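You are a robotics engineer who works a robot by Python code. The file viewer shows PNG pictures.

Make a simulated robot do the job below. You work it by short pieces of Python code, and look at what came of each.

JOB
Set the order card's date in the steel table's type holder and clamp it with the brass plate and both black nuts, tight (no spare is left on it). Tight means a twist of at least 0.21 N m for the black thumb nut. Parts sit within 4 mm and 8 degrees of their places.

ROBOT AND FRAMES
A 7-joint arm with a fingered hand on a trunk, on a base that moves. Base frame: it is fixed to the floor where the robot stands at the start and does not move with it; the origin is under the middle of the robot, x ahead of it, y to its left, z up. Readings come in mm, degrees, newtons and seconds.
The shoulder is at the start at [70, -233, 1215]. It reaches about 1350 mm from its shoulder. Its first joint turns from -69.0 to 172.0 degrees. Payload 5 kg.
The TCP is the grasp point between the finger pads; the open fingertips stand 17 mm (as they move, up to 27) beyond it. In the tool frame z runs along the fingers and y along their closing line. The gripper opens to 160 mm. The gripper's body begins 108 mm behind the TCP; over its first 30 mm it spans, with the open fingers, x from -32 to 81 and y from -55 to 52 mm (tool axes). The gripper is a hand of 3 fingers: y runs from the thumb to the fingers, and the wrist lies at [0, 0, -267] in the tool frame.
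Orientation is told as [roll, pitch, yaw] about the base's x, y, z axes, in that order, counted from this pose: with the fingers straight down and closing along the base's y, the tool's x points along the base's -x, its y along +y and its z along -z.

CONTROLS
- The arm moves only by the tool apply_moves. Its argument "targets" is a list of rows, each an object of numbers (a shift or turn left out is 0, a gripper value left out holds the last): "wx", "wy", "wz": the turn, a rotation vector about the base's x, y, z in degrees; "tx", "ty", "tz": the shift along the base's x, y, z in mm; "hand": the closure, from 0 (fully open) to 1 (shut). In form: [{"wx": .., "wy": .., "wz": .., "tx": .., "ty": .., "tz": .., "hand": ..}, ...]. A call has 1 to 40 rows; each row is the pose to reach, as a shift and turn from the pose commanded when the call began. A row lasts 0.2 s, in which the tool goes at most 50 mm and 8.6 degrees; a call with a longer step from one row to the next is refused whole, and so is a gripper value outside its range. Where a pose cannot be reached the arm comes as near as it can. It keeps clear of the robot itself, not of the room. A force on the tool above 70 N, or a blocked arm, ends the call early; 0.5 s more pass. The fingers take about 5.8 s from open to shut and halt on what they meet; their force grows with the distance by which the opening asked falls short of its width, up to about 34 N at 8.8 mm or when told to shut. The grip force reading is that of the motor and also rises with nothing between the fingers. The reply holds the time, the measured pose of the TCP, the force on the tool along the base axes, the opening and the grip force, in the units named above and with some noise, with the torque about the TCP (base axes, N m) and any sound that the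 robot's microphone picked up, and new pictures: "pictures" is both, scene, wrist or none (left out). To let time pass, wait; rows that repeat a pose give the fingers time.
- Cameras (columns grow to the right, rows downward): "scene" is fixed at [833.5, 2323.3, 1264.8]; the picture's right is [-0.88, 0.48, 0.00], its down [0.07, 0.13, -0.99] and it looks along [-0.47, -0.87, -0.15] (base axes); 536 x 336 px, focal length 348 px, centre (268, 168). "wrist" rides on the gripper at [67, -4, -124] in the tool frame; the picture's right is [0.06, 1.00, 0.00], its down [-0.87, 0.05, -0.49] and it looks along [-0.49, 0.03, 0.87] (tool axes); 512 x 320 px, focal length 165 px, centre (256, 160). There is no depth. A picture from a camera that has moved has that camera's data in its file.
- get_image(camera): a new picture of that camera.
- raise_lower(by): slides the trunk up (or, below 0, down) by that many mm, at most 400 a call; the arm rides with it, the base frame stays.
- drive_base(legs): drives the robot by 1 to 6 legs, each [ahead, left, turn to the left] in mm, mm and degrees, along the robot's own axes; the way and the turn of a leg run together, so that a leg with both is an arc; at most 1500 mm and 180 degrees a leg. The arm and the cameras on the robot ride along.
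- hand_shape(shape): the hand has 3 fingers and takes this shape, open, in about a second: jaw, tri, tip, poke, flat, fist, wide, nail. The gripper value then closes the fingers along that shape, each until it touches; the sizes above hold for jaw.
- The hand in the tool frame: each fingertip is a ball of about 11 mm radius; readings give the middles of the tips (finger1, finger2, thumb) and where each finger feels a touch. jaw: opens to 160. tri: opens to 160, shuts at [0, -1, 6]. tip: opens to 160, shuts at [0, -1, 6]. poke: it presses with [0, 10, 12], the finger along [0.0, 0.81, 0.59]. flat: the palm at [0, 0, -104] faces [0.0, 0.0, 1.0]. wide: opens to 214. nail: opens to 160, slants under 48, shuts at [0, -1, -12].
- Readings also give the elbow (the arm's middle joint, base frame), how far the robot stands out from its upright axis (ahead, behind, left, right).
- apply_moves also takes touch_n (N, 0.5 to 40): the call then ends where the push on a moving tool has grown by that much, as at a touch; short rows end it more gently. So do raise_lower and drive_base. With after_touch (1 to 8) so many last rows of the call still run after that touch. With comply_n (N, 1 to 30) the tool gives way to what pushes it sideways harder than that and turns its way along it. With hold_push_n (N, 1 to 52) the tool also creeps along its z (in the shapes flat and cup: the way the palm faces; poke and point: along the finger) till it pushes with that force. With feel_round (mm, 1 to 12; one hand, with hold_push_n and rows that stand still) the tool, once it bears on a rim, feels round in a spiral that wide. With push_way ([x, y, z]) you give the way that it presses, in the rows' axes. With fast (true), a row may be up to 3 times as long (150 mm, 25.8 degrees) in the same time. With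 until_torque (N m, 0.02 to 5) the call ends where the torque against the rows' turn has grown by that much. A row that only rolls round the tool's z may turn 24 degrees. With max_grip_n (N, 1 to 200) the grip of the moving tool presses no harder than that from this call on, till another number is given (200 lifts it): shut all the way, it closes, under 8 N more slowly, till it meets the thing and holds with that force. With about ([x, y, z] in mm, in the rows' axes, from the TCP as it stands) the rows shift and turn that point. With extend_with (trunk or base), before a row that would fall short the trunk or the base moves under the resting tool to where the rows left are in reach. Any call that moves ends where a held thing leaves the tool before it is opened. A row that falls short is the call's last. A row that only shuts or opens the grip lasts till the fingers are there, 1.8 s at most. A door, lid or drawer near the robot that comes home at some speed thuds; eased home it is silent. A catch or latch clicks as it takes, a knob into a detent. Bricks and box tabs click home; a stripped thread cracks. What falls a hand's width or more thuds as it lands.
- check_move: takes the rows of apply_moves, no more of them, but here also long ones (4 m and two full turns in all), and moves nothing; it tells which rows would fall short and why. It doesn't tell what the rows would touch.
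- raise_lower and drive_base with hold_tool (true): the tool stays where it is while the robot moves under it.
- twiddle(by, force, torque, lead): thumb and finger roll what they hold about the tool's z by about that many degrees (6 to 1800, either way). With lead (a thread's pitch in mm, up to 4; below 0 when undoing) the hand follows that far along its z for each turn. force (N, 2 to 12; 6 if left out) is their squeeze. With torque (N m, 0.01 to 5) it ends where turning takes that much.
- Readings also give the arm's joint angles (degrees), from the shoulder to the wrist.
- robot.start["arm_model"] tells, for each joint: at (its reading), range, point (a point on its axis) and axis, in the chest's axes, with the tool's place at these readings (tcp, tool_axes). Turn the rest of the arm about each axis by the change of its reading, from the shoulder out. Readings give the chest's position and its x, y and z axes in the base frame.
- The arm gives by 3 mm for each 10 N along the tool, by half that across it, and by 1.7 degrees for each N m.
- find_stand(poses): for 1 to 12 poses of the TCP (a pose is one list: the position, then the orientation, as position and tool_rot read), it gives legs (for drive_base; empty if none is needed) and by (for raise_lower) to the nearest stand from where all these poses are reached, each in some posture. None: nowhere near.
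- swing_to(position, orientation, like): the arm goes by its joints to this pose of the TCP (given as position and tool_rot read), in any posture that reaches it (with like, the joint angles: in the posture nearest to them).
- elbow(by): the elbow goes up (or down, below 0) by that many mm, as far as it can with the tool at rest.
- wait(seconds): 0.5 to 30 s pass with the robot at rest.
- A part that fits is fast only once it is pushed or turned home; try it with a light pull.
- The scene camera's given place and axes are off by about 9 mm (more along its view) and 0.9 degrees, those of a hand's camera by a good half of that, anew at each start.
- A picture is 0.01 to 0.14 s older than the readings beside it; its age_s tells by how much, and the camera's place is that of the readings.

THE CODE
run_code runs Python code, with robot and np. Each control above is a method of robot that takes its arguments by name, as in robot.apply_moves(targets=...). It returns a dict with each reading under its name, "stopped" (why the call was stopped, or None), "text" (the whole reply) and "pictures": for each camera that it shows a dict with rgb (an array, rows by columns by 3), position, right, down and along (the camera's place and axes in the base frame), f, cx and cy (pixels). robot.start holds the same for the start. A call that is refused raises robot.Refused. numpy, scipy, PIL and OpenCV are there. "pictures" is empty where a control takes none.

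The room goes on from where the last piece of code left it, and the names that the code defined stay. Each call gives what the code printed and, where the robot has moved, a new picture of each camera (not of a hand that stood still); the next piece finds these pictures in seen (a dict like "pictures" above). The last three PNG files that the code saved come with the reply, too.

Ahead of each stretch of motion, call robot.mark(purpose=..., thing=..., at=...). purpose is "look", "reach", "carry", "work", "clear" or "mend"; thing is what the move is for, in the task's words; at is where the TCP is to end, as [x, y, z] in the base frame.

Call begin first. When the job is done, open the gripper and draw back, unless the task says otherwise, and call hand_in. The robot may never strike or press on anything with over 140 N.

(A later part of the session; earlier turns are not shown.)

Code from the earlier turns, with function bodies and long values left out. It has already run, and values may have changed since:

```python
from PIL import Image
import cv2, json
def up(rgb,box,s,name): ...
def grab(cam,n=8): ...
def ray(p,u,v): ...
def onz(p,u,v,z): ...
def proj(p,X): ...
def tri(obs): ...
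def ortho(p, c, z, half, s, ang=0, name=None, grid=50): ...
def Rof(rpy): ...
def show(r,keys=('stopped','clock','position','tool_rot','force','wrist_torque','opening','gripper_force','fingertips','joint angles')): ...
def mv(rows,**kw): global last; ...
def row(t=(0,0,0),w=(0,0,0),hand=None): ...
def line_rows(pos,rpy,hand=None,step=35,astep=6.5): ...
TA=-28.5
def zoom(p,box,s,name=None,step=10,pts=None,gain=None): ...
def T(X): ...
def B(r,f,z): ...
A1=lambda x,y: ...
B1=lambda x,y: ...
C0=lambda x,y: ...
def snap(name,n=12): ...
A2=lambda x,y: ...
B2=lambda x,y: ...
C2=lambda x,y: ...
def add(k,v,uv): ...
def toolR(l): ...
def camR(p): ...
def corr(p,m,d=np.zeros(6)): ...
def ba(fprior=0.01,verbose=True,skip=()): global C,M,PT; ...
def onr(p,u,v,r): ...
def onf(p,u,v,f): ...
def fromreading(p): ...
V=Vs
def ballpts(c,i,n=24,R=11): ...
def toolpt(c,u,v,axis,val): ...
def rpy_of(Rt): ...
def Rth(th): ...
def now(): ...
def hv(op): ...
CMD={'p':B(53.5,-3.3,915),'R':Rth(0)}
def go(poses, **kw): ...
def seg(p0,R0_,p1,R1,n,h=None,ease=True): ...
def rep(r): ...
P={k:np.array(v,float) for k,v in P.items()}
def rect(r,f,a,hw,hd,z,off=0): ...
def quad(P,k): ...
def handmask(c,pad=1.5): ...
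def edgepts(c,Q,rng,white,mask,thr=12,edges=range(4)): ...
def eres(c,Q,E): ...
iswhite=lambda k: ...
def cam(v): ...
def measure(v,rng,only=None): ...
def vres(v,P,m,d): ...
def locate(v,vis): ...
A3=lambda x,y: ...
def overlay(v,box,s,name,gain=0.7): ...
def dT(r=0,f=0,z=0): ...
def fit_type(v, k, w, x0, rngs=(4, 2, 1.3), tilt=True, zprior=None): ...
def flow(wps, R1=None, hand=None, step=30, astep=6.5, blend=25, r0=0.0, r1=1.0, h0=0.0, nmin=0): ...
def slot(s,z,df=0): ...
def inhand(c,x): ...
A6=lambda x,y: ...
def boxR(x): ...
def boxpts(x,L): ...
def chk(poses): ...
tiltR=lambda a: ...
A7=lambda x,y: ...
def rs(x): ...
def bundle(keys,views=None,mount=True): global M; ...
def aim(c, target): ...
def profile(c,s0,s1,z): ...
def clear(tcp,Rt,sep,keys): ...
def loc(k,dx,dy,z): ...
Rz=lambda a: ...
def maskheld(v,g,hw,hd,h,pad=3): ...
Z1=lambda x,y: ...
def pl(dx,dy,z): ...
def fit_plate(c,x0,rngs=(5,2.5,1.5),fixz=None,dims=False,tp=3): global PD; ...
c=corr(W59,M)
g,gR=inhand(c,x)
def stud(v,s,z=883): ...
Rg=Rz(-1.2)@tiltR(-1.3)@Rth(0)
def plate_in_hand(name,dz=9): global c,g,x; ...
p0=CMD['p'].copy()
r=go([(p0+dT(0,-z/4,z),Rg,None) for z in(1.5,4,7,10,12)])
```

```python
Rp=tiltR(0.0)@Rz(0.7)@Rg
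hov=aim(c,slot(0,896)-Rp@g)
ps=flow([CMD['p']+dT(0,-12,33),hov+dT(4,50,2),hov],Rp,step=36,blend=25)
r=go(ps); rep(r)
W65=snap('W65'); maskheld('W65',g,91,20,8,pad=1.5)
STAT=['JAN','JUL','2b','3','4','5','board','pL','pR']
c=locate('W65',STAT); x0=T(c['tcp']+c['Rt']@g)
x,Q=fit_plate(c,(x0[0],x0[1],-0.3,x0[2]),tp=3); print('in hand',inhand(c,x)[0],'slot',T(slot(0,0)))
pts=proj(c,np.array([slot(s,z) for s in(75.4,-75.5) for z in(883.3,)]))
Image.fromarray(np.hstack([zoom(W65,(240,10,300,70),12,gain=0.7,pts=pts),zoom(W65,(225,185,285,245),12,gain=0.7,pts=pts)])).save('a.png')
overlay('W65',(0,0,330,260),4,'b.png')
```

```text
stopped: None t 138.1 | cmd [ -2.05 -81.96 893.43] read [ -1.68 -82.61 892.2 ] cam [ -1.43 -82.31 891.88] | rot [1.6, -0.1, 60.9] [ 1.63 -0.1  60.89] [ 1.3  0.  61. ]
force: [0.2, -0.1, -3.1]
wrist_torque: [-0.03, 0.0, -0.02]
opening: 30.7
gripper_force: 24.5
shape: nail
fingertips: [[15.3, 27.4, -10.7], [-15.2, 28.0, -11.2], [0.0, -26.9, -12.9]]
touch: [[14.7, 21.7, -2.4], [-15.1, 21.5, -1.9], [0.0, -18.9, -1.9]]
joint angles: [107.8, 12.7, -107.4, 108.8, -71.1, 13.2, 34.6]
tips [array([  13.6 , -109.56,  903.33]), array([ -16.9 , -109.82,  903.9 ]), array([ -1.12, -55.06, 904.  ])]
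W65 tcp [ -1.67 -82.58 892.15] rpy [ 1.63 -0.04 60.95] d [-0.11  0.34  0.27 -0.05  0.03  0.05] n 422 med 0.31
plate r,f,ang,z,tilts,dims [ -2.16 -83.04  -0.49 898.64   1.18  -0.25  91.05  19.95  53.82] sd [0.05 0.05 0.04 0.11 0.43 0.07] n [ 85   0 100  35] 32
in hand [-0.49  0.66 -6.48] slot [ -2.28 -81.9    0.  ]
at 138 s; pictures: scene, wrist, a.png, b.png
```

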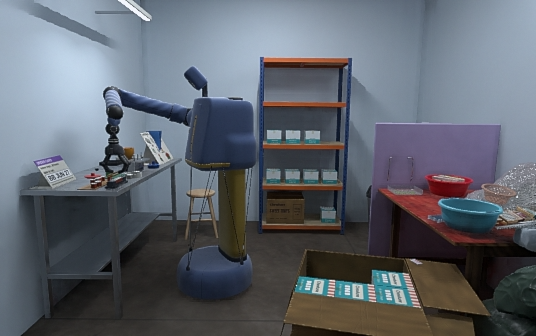

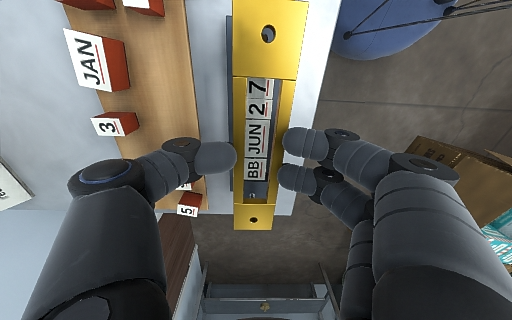

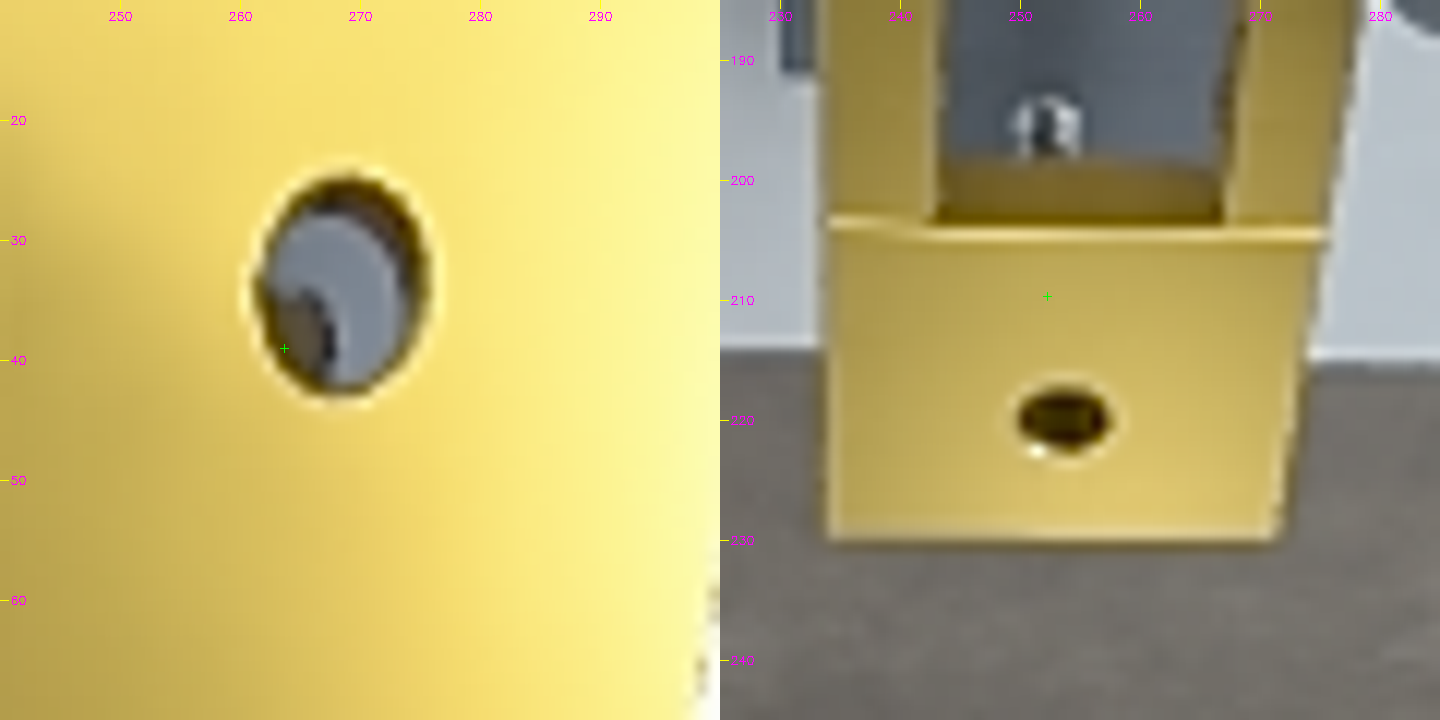

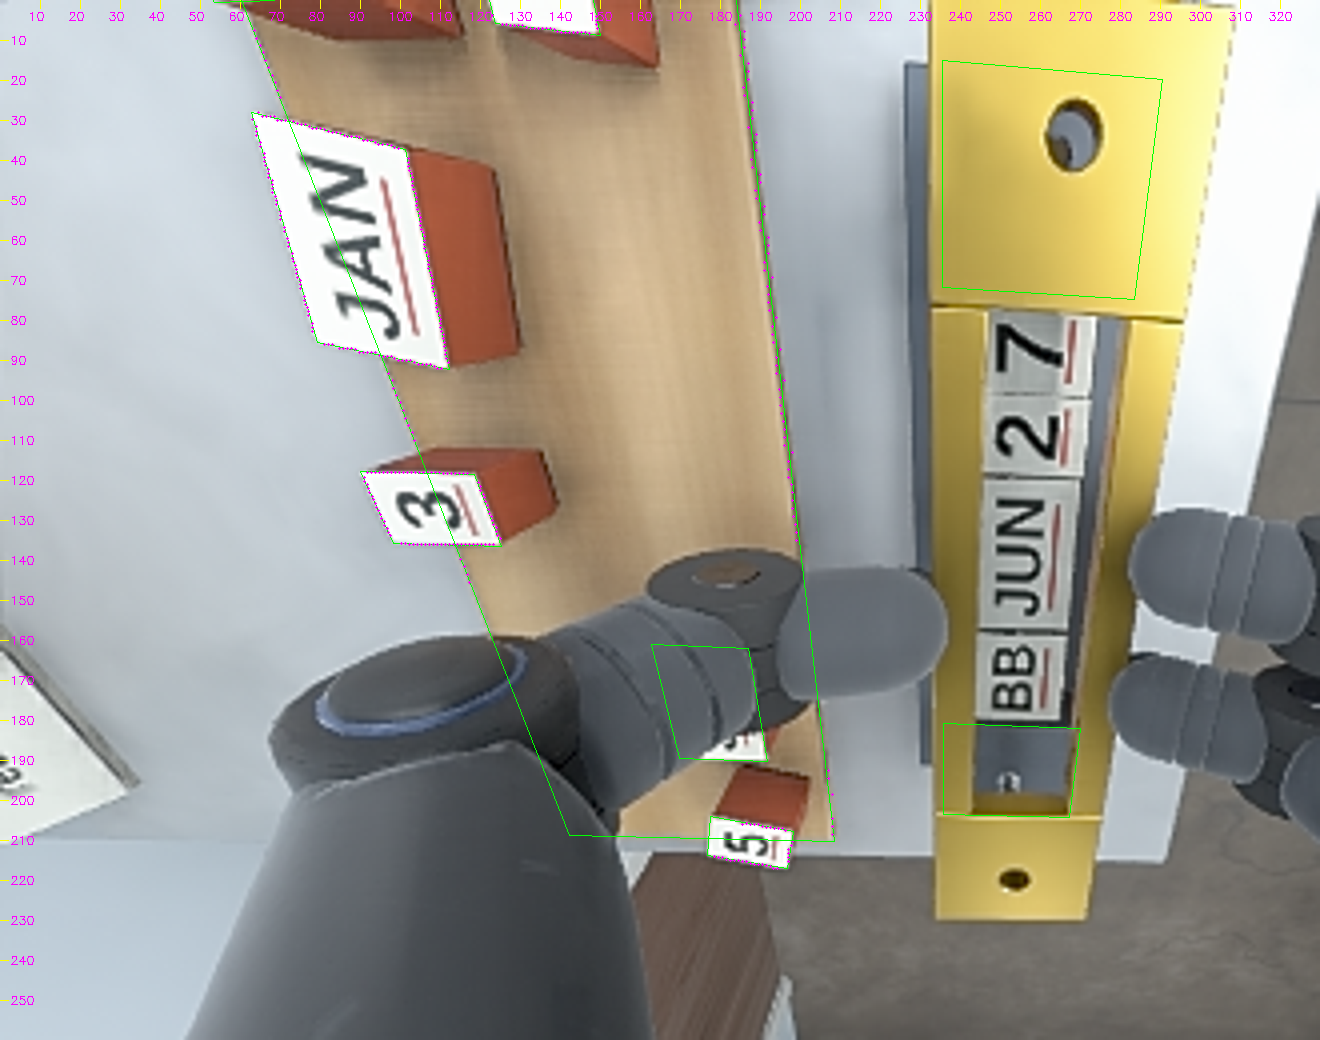

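```python
hR,hL=(240+342/12,10+286/12),(225+(1063-720)/12,185+419/12)
for z in(897.2,897.8,898.4):
    a,b=T(onz(c,*hR,z)),T(onz(c,*hL,z)); print(z,a-T(slot(75.4,z)),b-T(slot(-75.5,z)),np.linalg.norm(a-b))
print('left stud base',T(onz(c,225+(1047-720)/12,185+125/12,859.5))-T(slot(-75.5,859.5)))
z=897.8; a,b=T(onz(c,*hR,z))-T(slot(75.4,z)),T(onz(c,*hL,z))-T(slot(-75.5,z))
e=-(a+b)/2; da=-np.degrees((a[1]-b[1])/151); print(e,da)
if np.abs(e).max()<2.5:
    Rp=Rz(da)@Rp; p0=CMD['p']+dT(e[0]+0.2,e[1]+0.2,0)
    r=go([(p0+[0,0,z],Rp,None) for z in(-2,-5,-7.5,-10,-13)],touch_n=2); rep(r)
    W66=snap('W66'); maskheld('W66',g,91,20,8,pad=1.5); c=locate('W66',STAT)
    pts=proj(c,np.array([slot(s,883.3) for s in(75.4,-75.5)]))
    Image.fromarray(np.hstack([zoom(W66,(240,10,300,70),12,gain=0.7,pts=pts),zoom(W66,(225,185,285,245),12,gain=0.7,pts=pts)])).save('a.png')
```

```text
897.2 [ 0.95 -1.68  0.  ] [ 0.34 -1.2   0.  ] 151.5081967542505
897.8 [ 0.86 -1.63  0.  ] [ 1.05 -1.16  0.  ] 150.71994974363648
898.4 [ 0.78 -1.59  0.  ] [ 1.75 -1.12  0.  ] 149.93170273302243
left stud base [-0.92 -0.18  0.  ]
[-0.96  1.4  -0.  ] 0.1806976019430008
stopped: None t 139.4 | cmd [ -2.81 -80.37 880.43] read [ -3.59 -80.58 878.4 ] cam [ -1.83 -80.06 876.75] | rot [1.7, 0.0, 61.5] [ 1.8  -0.05 61.33] [ 1.3   0.   61.18]
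force: [-0.4, 0.5, -2.5]
wrist_torque: [-0.03, -0.01, 0.04]
opening: 30.6
gripper_force: 24.0
shape: nail
fingertips: [[15.3, 27.4, -10.7], [-15.2, 28.0, -11.2], [0.0, -26.9, -12.9]]
touch: [[14.5, 21.3, -1.5], [-16.3, 20.9, -0.6], [-0.3, -19.2, -1.2]]
joint angles: [106.8, 12.5, -107.9, 108.3, -70.6, 12.2, 33.7]
tips [array([  13.41, -107.16,  888.29]), array([ -17.09, -107.66,  888.83]), array([ -1.73, -52.77, 888.8 ])]
W66 tcp [ -2.79 -81.21 877.95] rpy [ 1.78 -0.03 61.44] d [-0.54  1.4   1.2  -0.03 -0.    0.11] n 389 med 0.33
at 139 s; pictures: scene, wrist, a.png
```

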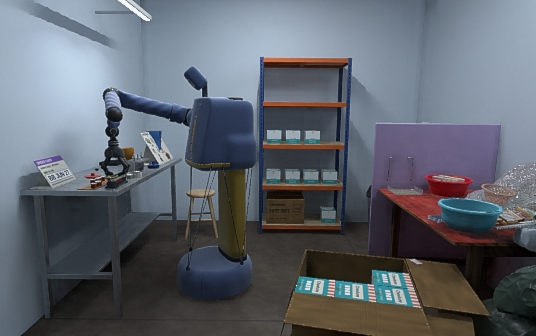

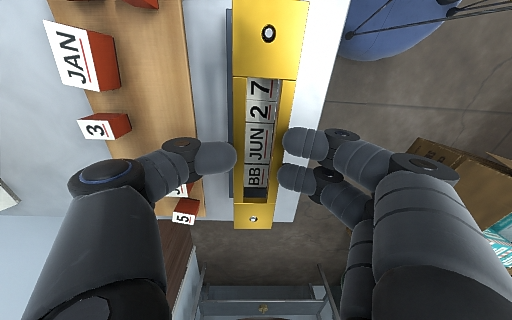

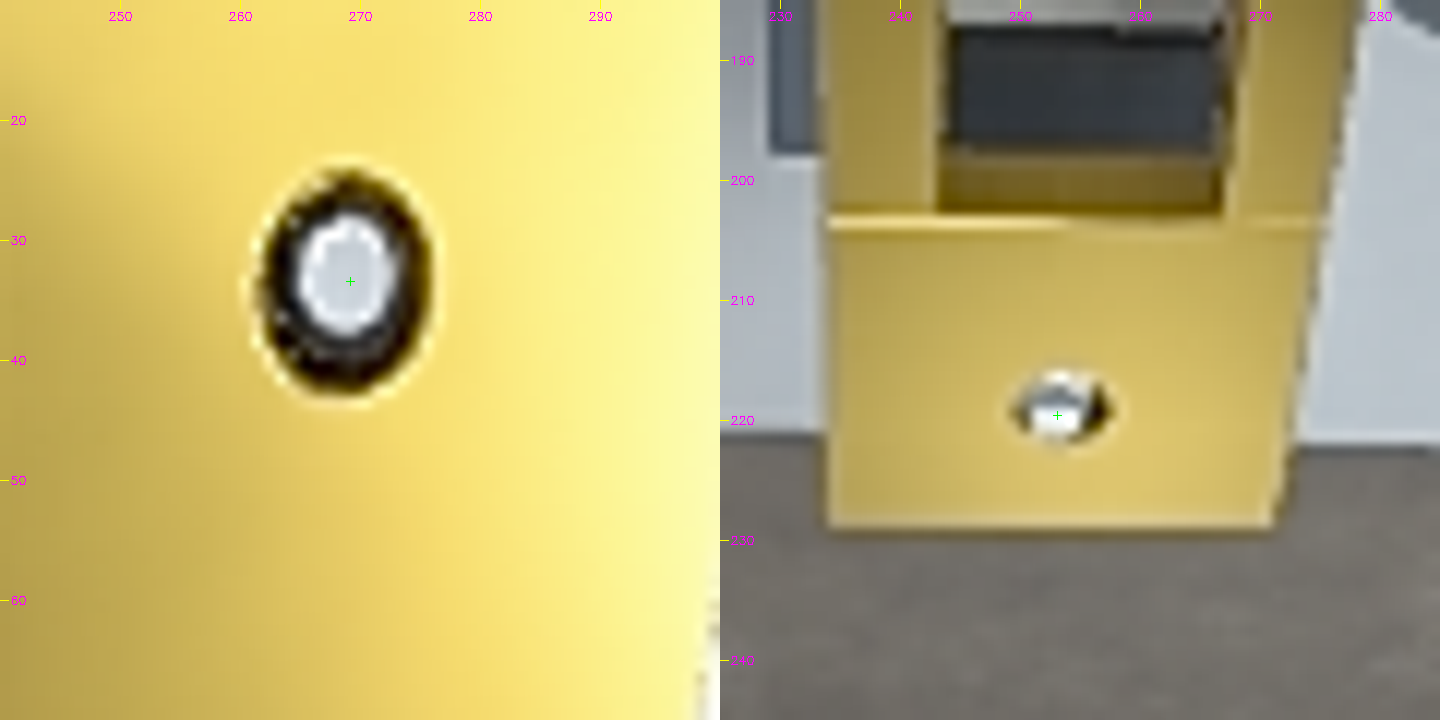

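```python
p0=CMD['p'].copy()
r=go([(p0+dT(0.2,0,z),Rp,None) for z in(-3,-7,-11,-14,-15.5,-17)],touch_n=4); rep(r)
W67=snap('W67'); maskheld('W67',g,91,20,8,pad=1.5); c=locate('W67',STAT)
if c['tcp'][2]<865.5:
    robot.mark(purpose='clear',thing='brass plate',at=list(CMD['p']))
    r=go([(CMD['p'],Rp,hv(46))]); rep(r)
W68=snap('W68'); maskheld('W68',g,91,20,8,pad=1.5); c=locate('W68',STAT)
x,Q=fit_plate(c,(-2.3,-81.9,-0.3,868),tp=3)
def nutviews(vs,ctr,z,name,half=25,s=8):
    Image.fromarray(np.hstack([ortho(cam(v),ctr,z,(half,half),s,TA,grid=5) for v in vs])).save(name)
nutviews(['W1','W2','W10','W27'],B(152,131,0),838,'a.png')
q=proj(cam('W27'),B(152,131,830)).astype(int); q2=proj(cam('W10'),B(152,131,830)).astype(int)
Image.fromarray(np.hstack([zoom(V['W27'],(q[0]-22,q[1]-22,q[0]+22,q[1]+22),16,gain=0.5),zoom(V['W10'],(q2[0]-22,q2[1]-22,q2[0]+22,q2[1]+22),16,gain=0.5)])).save('b.png')
```

```text
stopped: stopped in row 6: the force on the tool changed by as much as was asked; the commanded pose now lies on the row's line, as far along as the tool got t 141.3 | cmd [ -2.62 -80.05 861.8 ] read [ -2.62 -80.05 861.8 ] cam [ -1.47 -80.63 863.5 ] | rot [1.7, -0.1, 61.5] [ 1.79 -0.19 61.36] [ 1.3   0.   61.18]
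force: [-0.5, -0.3, -2.4]
wrist_torque: [0.07, -0.02, 0.01]
opening: 30.8
gripper_force: 24.2
shape: nail
fingertips: [[15.3, 27.4, -10.7], [-15.2, 28.0, -11.2], [0.0, -26.9, -12.9]]
touch: [[14.8, 20.8, -2.3], [-14.3, 20.7, -2.7], [-0.4, -18.5, -2.3]]
joint angles: [106.2, 12.4, -109.0, 108.3, -69.4, 11.3, 33.8]
stopped in row 6: the force on the tool changed by as much as was asked; the commanded pose now lies on the row's line, as far along as the tool got
tips [array([  13.8 , -107.72,  875.  ]), array([ -16.7 , -108.23,  875.62]), array([ -1.37, -53.35, 875.56])]
W67 tcp [ -2.41 -81.38 862.74] rpy [ 1.84 -0.19 61.45] d [-0.21  1.18 -0.76  0.03  0.05  0.09] n 410 med 0.36
stopped: None t 142.5 | cmd [ -2.62 -80.05 861.8 ] read [ -3.12 -79.75 861.7 ] cam [ -2.04 -80.52 863.69] | rot [1.7, 0.0, 61.5] [ 1.83 -0.   61.5 ] [ 1.3   0.   61.18]
force: [-0.3, 0.1, 0.3]
mean force: [-0.23, -0.09, -0.29]
wrist_torque: [0.02, 0.05, 0.0]
opening: 48.1
gripper_force: 0.0
shape: nail
fingertips: [[15.5, 32.8, -11.0], [-14.5, 34.7, -11.3], [0.8, -34.7, -12.3]]
joint angles: [106.1, 12.2, -109.1, 108.1, -69.5, 11.4, 33.7]
tips [array([  13.46, -112.95,  875.73]), array([ -16.54, -114.84,  876.09]), array([ -1.24, -45.44, 874.87])]
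W68 tcp [ -2.9  -81.19 862.73] rpy [ 1.81 -0.06 61.5 ] d [-0.18  1.08 -0.96  0.05 -0.05  0.01] n 455 med 0.37
plate r,f,ang,z,tilts,dims [ -3.08 -81.41  -0.03 869.41  -1.36  -0.53  91.05  19.95  53.82] sd [0.05 0.04 0.03 0.1  0.45 0.07] n [113   0 113  28] 33
at 143 s; pictures: scene, wrist, a.png, b.png
```

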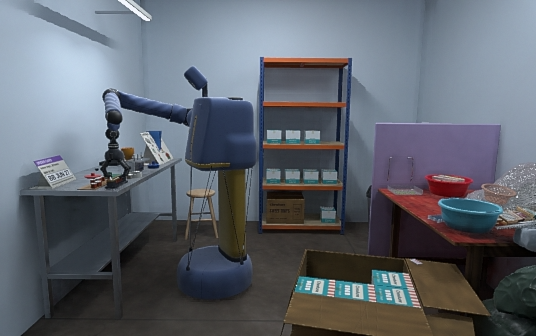

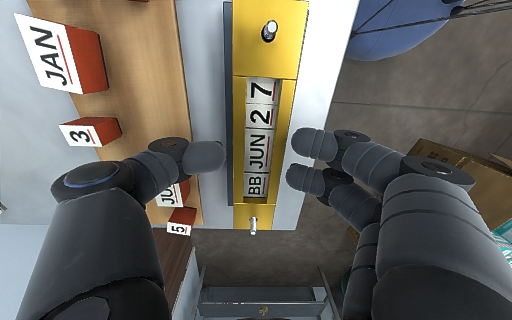

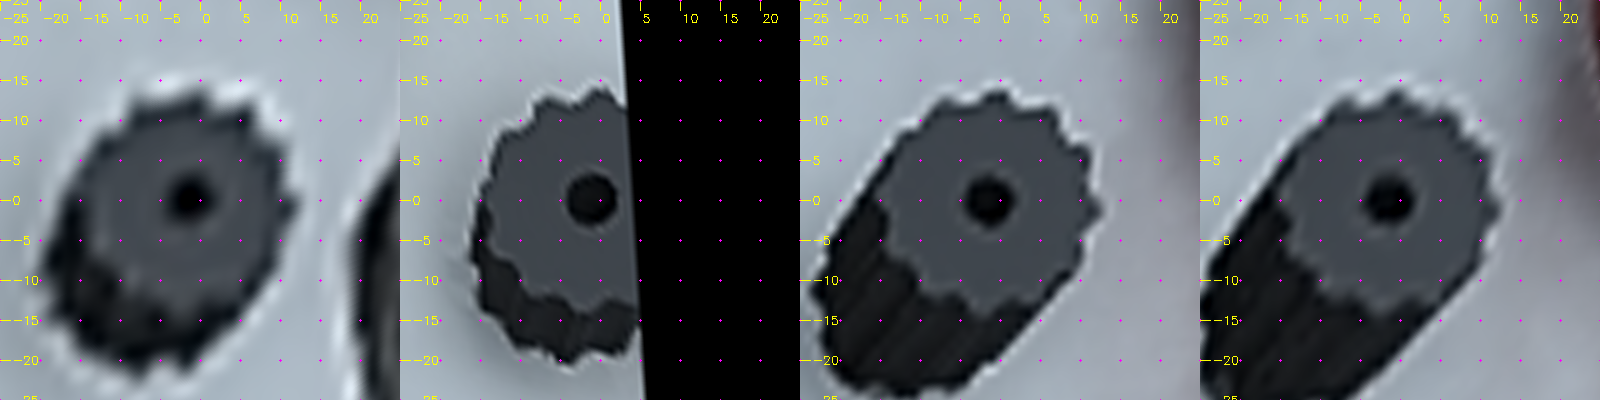

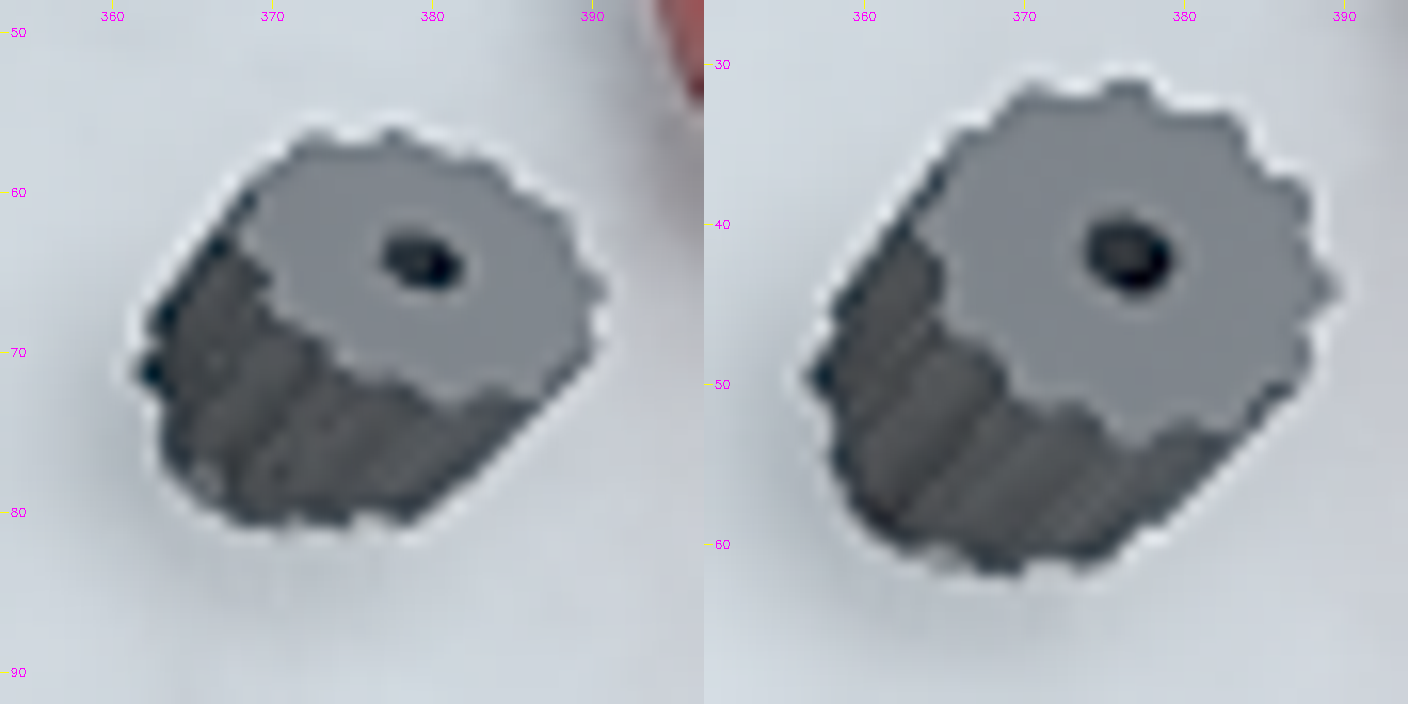

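```python
N1=np.array([150.7,131.0]); N2=T(onz(cam('W1'),135/14,170+409/14,838))[:2]; print(N2)
Rg=tiltR(-1)@Rth(0); hov=aim(c,B(N1[0],N1[1]+2.5,862))
robot.mark(purpose='clear',thing='brass plate',at=list(CMD['p']+dT(12,15,48)))
r=go(flow([CMD['p']+[0,0,25],CMD['p']+dT(12,15,48)],step=22,blend=12))
robot.mark(purpose='reach',thing='first black nut',at=list(hov-[0,0,23]))
r=robot.hand_shape(shape='tip'); last=r
ps=flow([hov+dT(-25,-35,45),hov],Rg,hand=hv(34),blend=40,nmin=19)
if chk(ps):
    r=go(ps,max_grip_n=1); rep(r)
    W69=snap('W69'); c=locate('W69',['JAN','JUL','2b','3','4','5','board'])
    nutviews(['W69'],B(*N1,0),838,'a.png',s=14)
```

```text
[503.22 283.35]
every row is in reach
fingertips at the last pose, as now bent (base frame): [[683.0, -119.0, 857.0], [697.0, -92.0, 857.0], [845.0, -189.0, 854.0]]
stopped: None t 149.1 | cmd [150.98 134.64 861.07] read [150.49 134.85 861.6 ] cam [151.28 134.52 863.22] | rot [1.3, -0.2, 61.5] [ 1.36 -0.08 61.46] [ 1.   0.  61.5]
force: [0.2, 0.0, -0.4]
wrist_torque: [0.0, -0.03, 0.0]
opening: 33.5
gripper_force: 0.1
shape: tip
fingertips: [[14.4, 26.4, 6.0], [-15.1, 27.8, 6.6], [0.1, -29.1, 5.4]]
joint angles: [111.4, 29.6, -121.2, 103.0, -66.0, 14.6, 9.8]
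tips [array([165.65, 107.97, 857.83]), array([136.15, 106.58, 857.31]), array([151.39, 163.48, 857.13])]
W69 tcp [151.17 134.84 861.31] rpy [ 1.33 -0.04 61.49] d [ 0.34 -0.06 -1.91 -0.06 -0.01  0.03] n 174 med 0.30
at 149 s; pictures: scene, wrist, a.png
```

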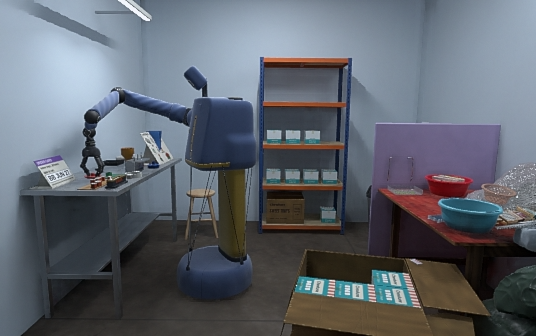

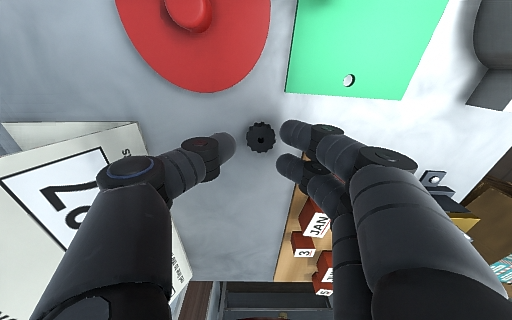

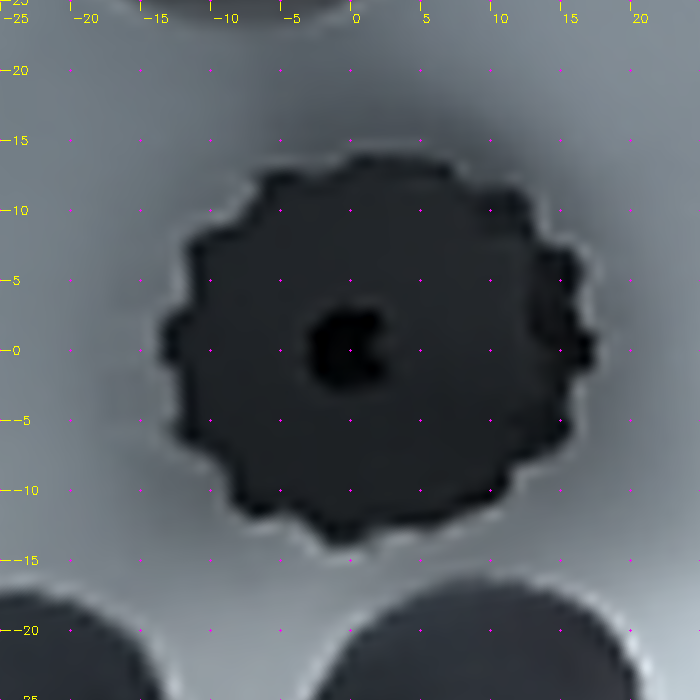

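```python
tg=aim(c,B(150.9,133.3,838.8))
r=go(flow([tg],step=12)); rep(r)
def hole(c,guess,z,half=5.5):
    im=ortho(dict(c,rgb=c['flt'].astype(np.float32)),guess,z,(half,half),10,TA,grid=0).mean(2)
    yy,xx=np.mgrid[:im.shape[0],:im.shape[1]]; inner=(xx-half*10)**2+(yy-half*10)**2<(half*10)**2
    lo,hi=np.percentile(im[inner],5),np.percentile(im[inner],75); m=((im<(lo+hi)/2)&inner).astype(np.uint8)
    cn=max(cv2.findContours(m,cv2.RETR_EXTERNAL,cv2.CHAIN_APPROX_NONE)[0],key=cv2.contourArea); (cx,cy),rad=cv2.minEnclosingCircle(cn)
    X=np.array([guess[0],guess[1],z])+dT(cx/10-half,half-cy/10,0); return X,rad/10
W70=snap('W70'); c=locate('W70',['JAN','JUL','2b','3','4','5','board'])
X,rad=hole(c,B(*N1,0),838); print(T(X),rad,c['Rt'].T@(X-c['tcp']))
p1=CMD['p']+(X+dT(0.2,2.2,0)-c['tcp'])*[1,1,0]
r=go([(p1,Rg,hv(28)),(p1,Rg,hv(6)),(p1,Rg,hv(6))],max_grip_n=6); rep(r)
W71=snap('W71',24); c=locate('W71',['JAN','JUL','2b','3','4','5','board'])
X,rad=hole(c,B(*N1,0),838); g=c['Rt'].T@(X-c['tcp']); print(T(X),rad,g)
Image.fromarray(np.hstack([zoom(w,(225,115,295,185),11,gain=0.45) for w in(W70,W71)])).save('a.png')
```

```text
stopped: None t 150.2 | cmd [150.71 133.1  838.56] read [153.05 130.77 840.6 ] cam [151.83 132.36 840.28] | rot [1.3, -0.1, 61.5] [ 1.35 -0.05 61.51] [ 1.   0.  61.5]
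force: [-0.1, -0.7, 1.6]
wrist_torque: [-0.02, -0.03, 0.0]
opening: 33.5
gripper_force: 0.1
shape: tip
fingertips: [[14.4, 26.4, 6.0], [-15.1, 27.8, 6.6], [0.1, -29.1, 5.4]]
touch: [-, -, [1.3, -33.3, 19.3]]
joint angles: [109.7, 29.5, -121.4, 103.0, -65.2, 12.9, 9.9]
tips [array([166.23, 105.83, 834.89]), array([136.73, 104.41, 834.35]), array([151.92, 161.33, 834.2 ])]
W70 tcp [152.25 132.52 838.78] rpy [ 1.33  0.01 61.48] d [-0.06 -0.45 -1.5  -0.06  0.02 -0.03] n 186 med 0.33
[150.86 130.82 838.  ] 3.2244632720947264 [-1.39  1.68  0.82]
stopped: None t 151.8 | cmd [149.52 133.6  838.56] read [149.62 131.64 840.  ] cam [150.43 132.07 839.07] | rot [1.3, -0.1, 61.5] [ 1.4  -0.12 61.47] [ 1.   0.  61.5]
force: [-0.5, -0.6, 0.1]
mean force: [-0.22, -0.02, 0.09]
wrist_torque: [0.0, 0.0, 0.01]
opening: 21.2
gripper_force: 4.6
shape: tip
fingertips: [[15.1, 18.8, 6.0], [-14.7, 19.3, 6.1], [-0.4, -20.3, 4.3]]
touch: [[7.9, 13.5, 6.6], [-9.3, 13.3, 4.7], [0.4, -9.4, 3.6]]
joint angles: [109.7, 29.4, -121.4, 102.8, -65.2, 13.0, 9.9]
tips [array([165.51, 113.12, 833.5 ]), array([135.71, 112.64, 833.47]), array([150.03, 152.26, 834.28])]
W71 tcp [150.04 132.26 838.82] rpy [ 1.32  0.04 61.43] d [ 0.35  0.26 -0.25 -0.18  0.01 -0.03] n 132 med 0.22
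[149.08 129.18 838.  ] 3.243185043334961 [-0.95  3.06  0.89]
at 152 s; pictures: scene, wrist, a.png
```

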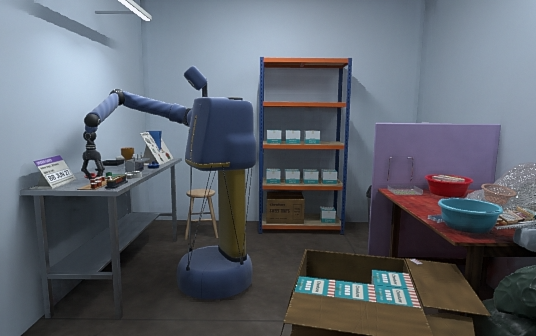

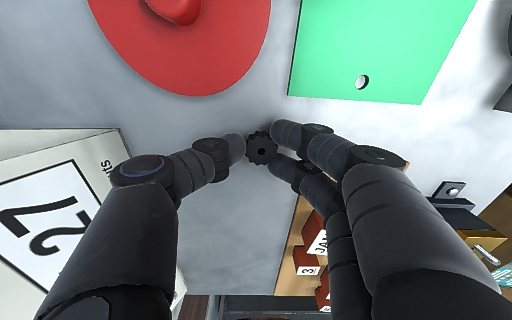

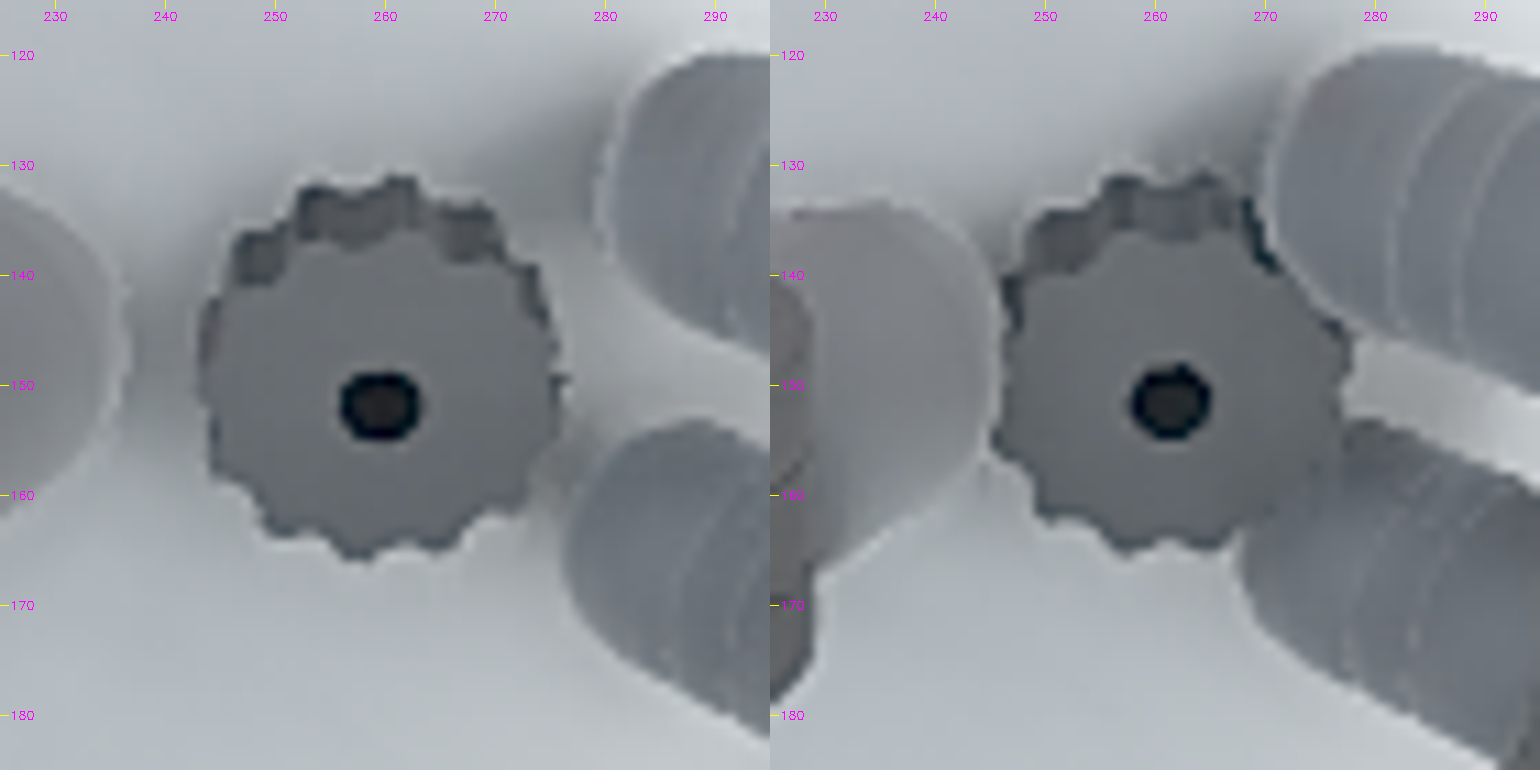

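```python
robot.mark(purpose='carry',thing='first black nut',at=list(slot(75.4,902)))
p0=CMD['p'].copy()
r=go([(p0+dT(0,0,z),Rg,None) for z in(1,3,5,7,9)]); rep(r)
def nut_in_hand(name):
    w=snap(name,24); cc=corr(w,M); X0=cc['tcp']+cc['Rt']@g; X,rad=hole(cc,X0,X0[2]); gg=cc['Rt'].T@(X-cc['tcp']); print('nut in hand',gg,rad); return gg
nut_in_hand('W72')
Image.fromarray(np.hstack([zoom(V[w],(225,115,295,185),11,gain=0.45) for w in('W71','W72')])).save('a.png')
```

```text
stopped: None t 153.1 | cmd [149.52 133.6  847.56] read [149.12 133.19 849.1 ] cam [151.33 132.31 848.9 ] | rot [1.3, -0.2, 61.5] [ 1.33 -0.16 61.47] [ 1.   0.  61.5]
force: [0.6, 0.9, 0.4]
wrist_torque: [0.01, -0.01, 0.01]
opening: 20.8
gripper_force: 4.1
shape: tip
fingertips: [[15.1, 18.8, 6.0], [-14.7, 19.3, 6.1], [-0.4, -20.3, 4.3]]
touch: [[7.9, 13.2, 6.3], [-8.8, 13.2, 5.2], [0.0, -9.7, 5.6]]
joint angles: [110.2, 29.5, -121.0, 102.9, -65.7, 13.5, 9.8]
tips [array([166.4 , 113.37, 843.3 ]), array([136.6 , 112.89, 843.29]), array([150.93, 152.51, 844.14])]
nut in hand [-0.98  3.39  0.9 ] 3.2509765625
at 153 s; pictures: scene, wrist, a.png
```

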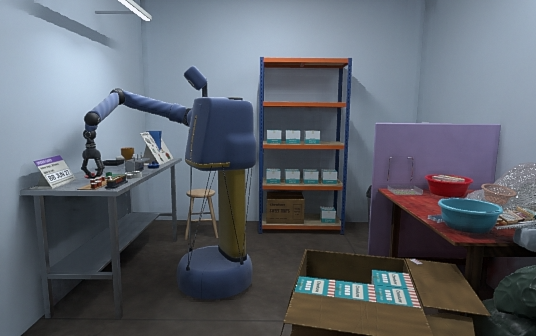

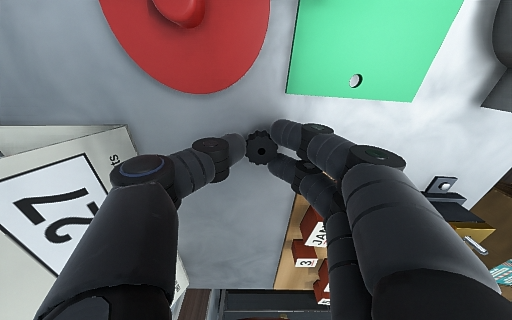

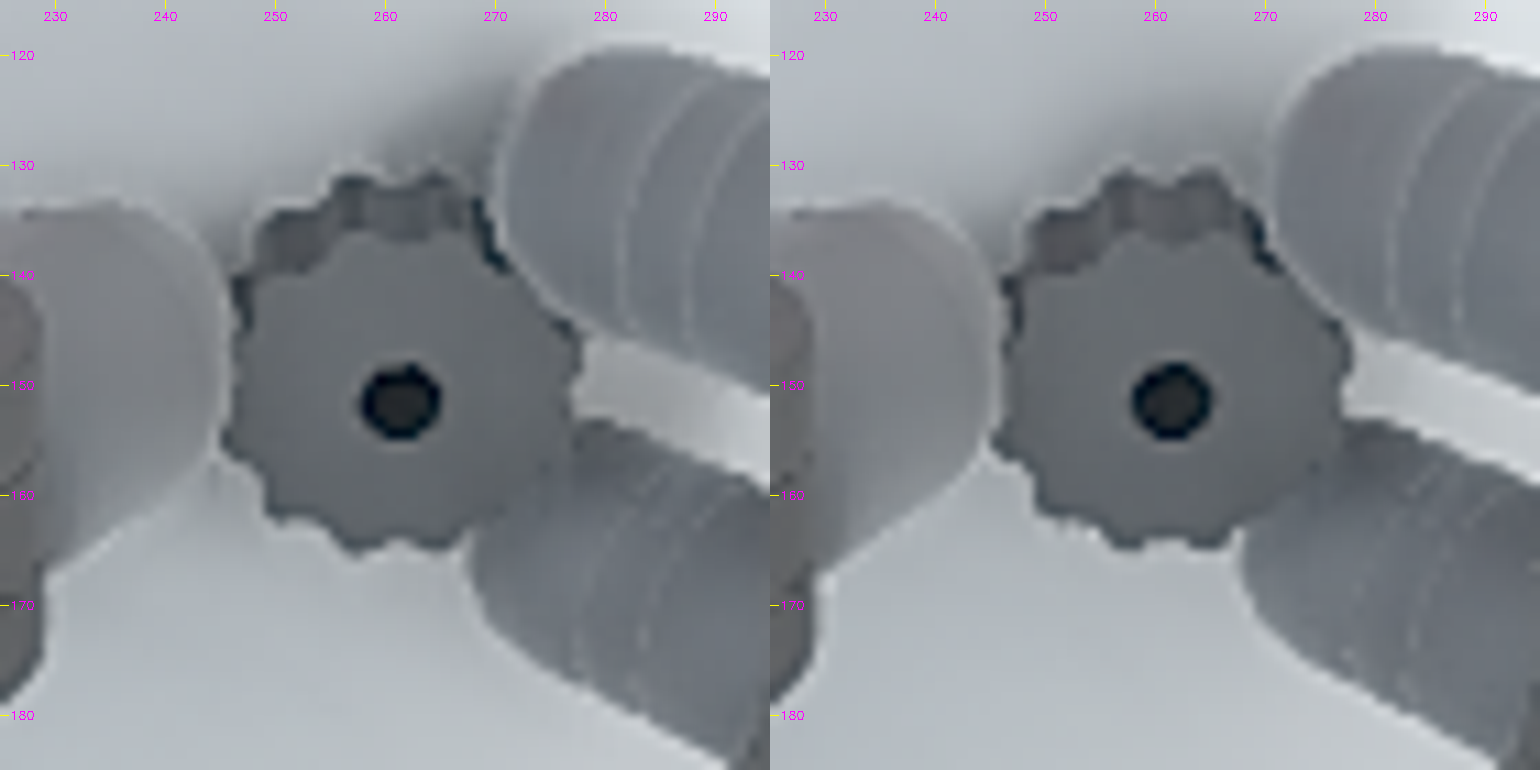

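```python
g=np.array([-0.75,3.25,0.9]); STAT=['JAN','JUL','2b','3','4','5','board']
SR=slot(75.4,883.3); SL=slot(-75.6,883.3)
Rp=Rz(150)@tiltR(-1.3)@Rth(0); hov=SR+[0,0,18.7+7]-Rp@g
ps=flow([CMD['p']+dT(0,-25,32),hov+dT(35,60,0),hov+[0,0,4],hov],Rp,astep=7.8,blend=25,r0=0.03,r1=0.97)
if chk(ps):
    r=go(ps); rep(r)
    gg=nut_in_hand('W73'); c=locate('W73',STAT)
    print('nut top',T(c['tcp']+c['Rt']@g),'stud',T(SR))
    ortho(c,slot(50,0),868.3,(70,35),10,TA+P['H'][2],'a.png',grid=5)
    overlay('W73',(200,0,512,220),4,'b.png')
```

```text
every row is in reach
fingertips at the last pose, as now bent (base frame): [[634.0, 20.0, 905.0], [609.0, 4.0, 905.0], [601.0, 46.0, 906.0]]
stopped: None t 158.1 | cmd [ 70.84 -84.77 909.83] read [ 71.66 -86.71 911.7 ] cam [ 70.25 -85.19 910.48] | rot [1.3, -0.1, -148.3] [   1.42   -0.13 -148.38] [   1.3    0.  -148.5]
force: [-0.3, -0.2, -0.7]
wrist_torque: [0.01, -0.06, -0.01]
opening: 17.9
gripper_force: 4.1
shape: tip
fingertips: [[14.8, 18.2, 6.1], [-15.0, 18.6, 6.2], [-0.1, -19.7, 5.1]]
touch: [[8.8, 13.1, 6.1], [-10.7, 12.6, 6.0], [0.9, -9.9, 5.3]]
joint angles: [123.0, 12.4, -122.8, 119.5, -54.9, 16.2, -108.9]
tips [array([ 66.57, -61.92, 904.8 ]), array([ 92.61, -76.42, 904.77]), array([  60.6 , -102.21,  904.89])]
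nut in hand [-0.66  2.76  0.89] 3.1376411437988283
W73 tcp [ 70.79 -86.14 910.73] rpy [   1.32   -0.12 -148.34] d [-1.09 -0.02  0.25  0.09  0.04  0.04] n 403 med 0.25
nut top [ 73.07 -83.67 909.9 ] stud [ 73.12 -82.31 883.3 ]
at 158 s; pictures: scene, wrist, a.png, b.png
```

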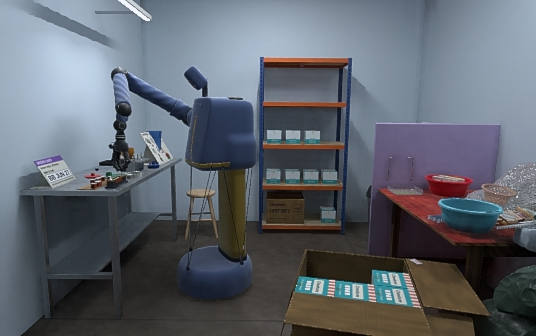

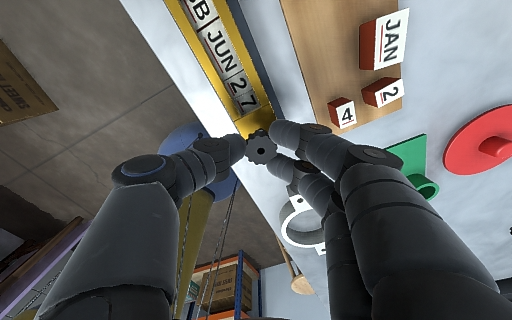

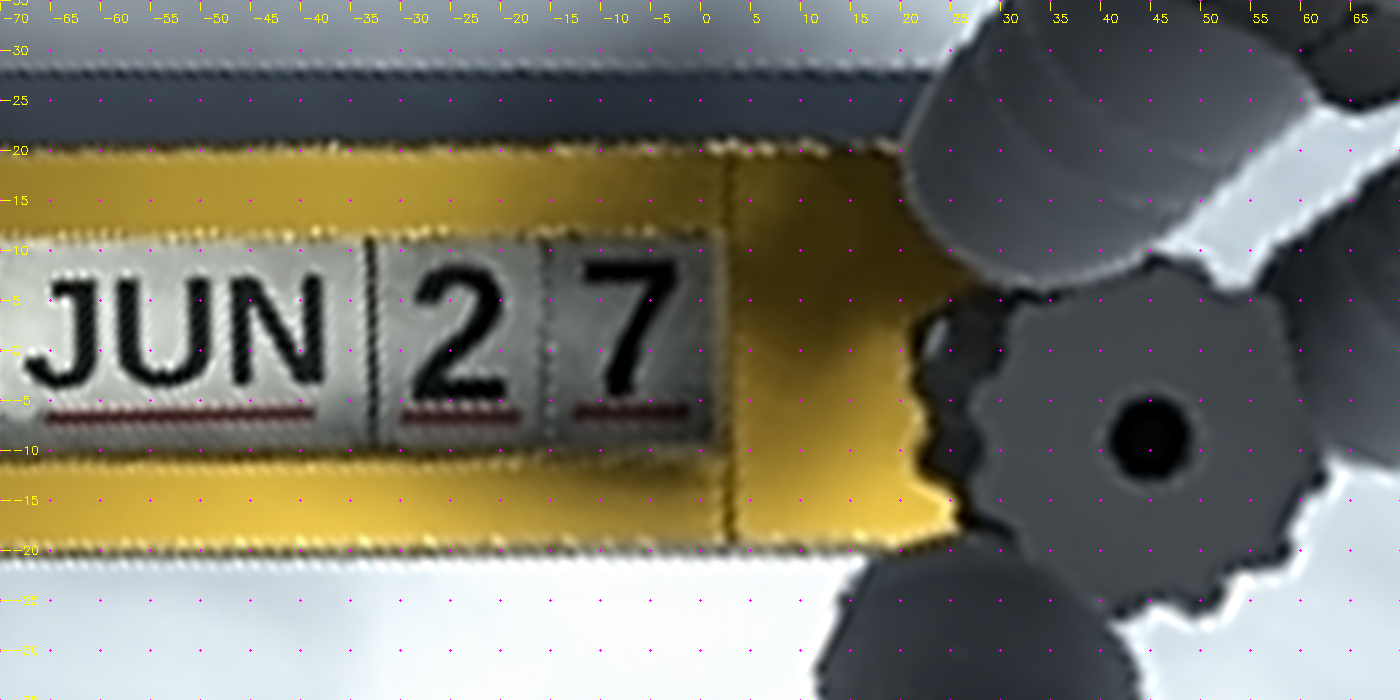

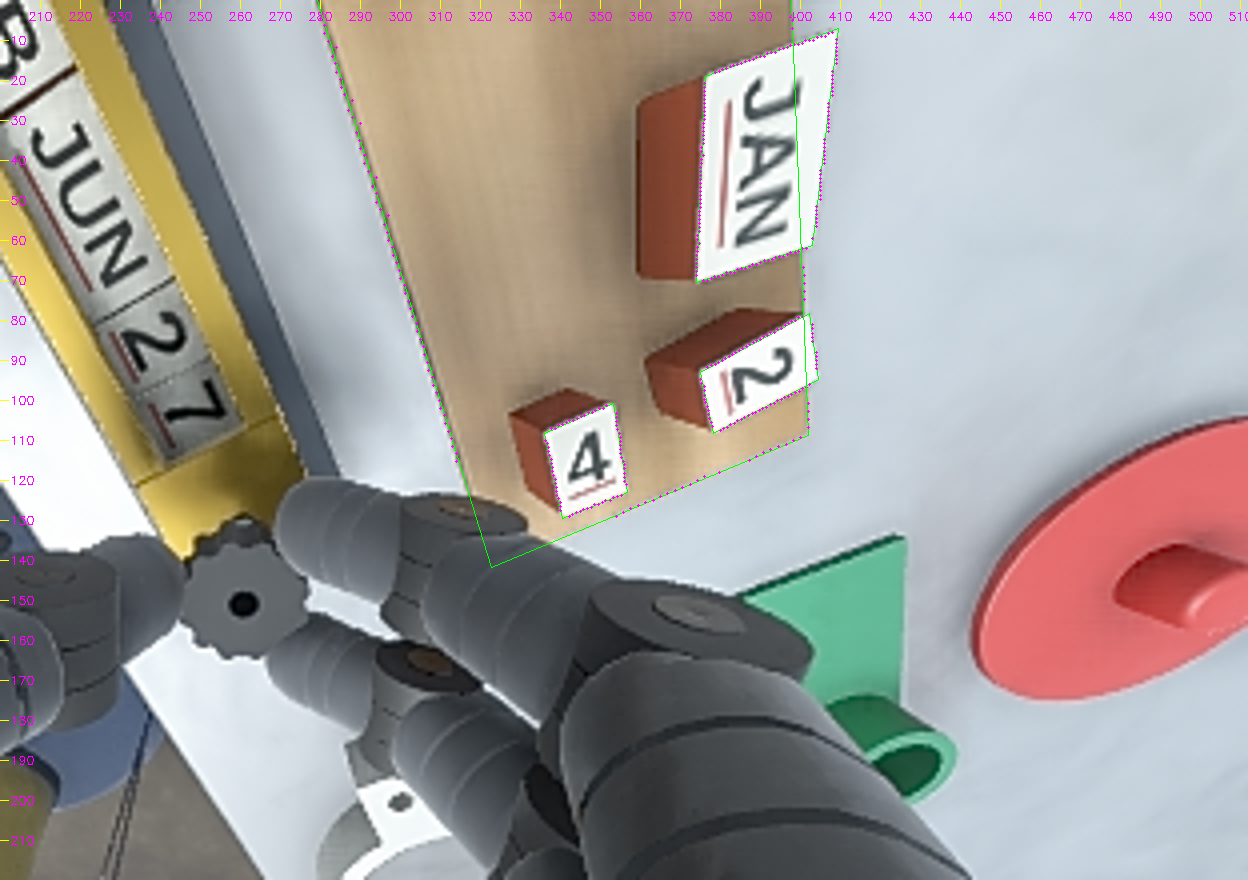

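```python
Image.fromarray(np.hstack([zoom(V[w],(235,120,285,175),15,gain=0.45) for w in('W72','W73')])).save('a.png')
```

```text
at 158 s; pictures: a.png
```

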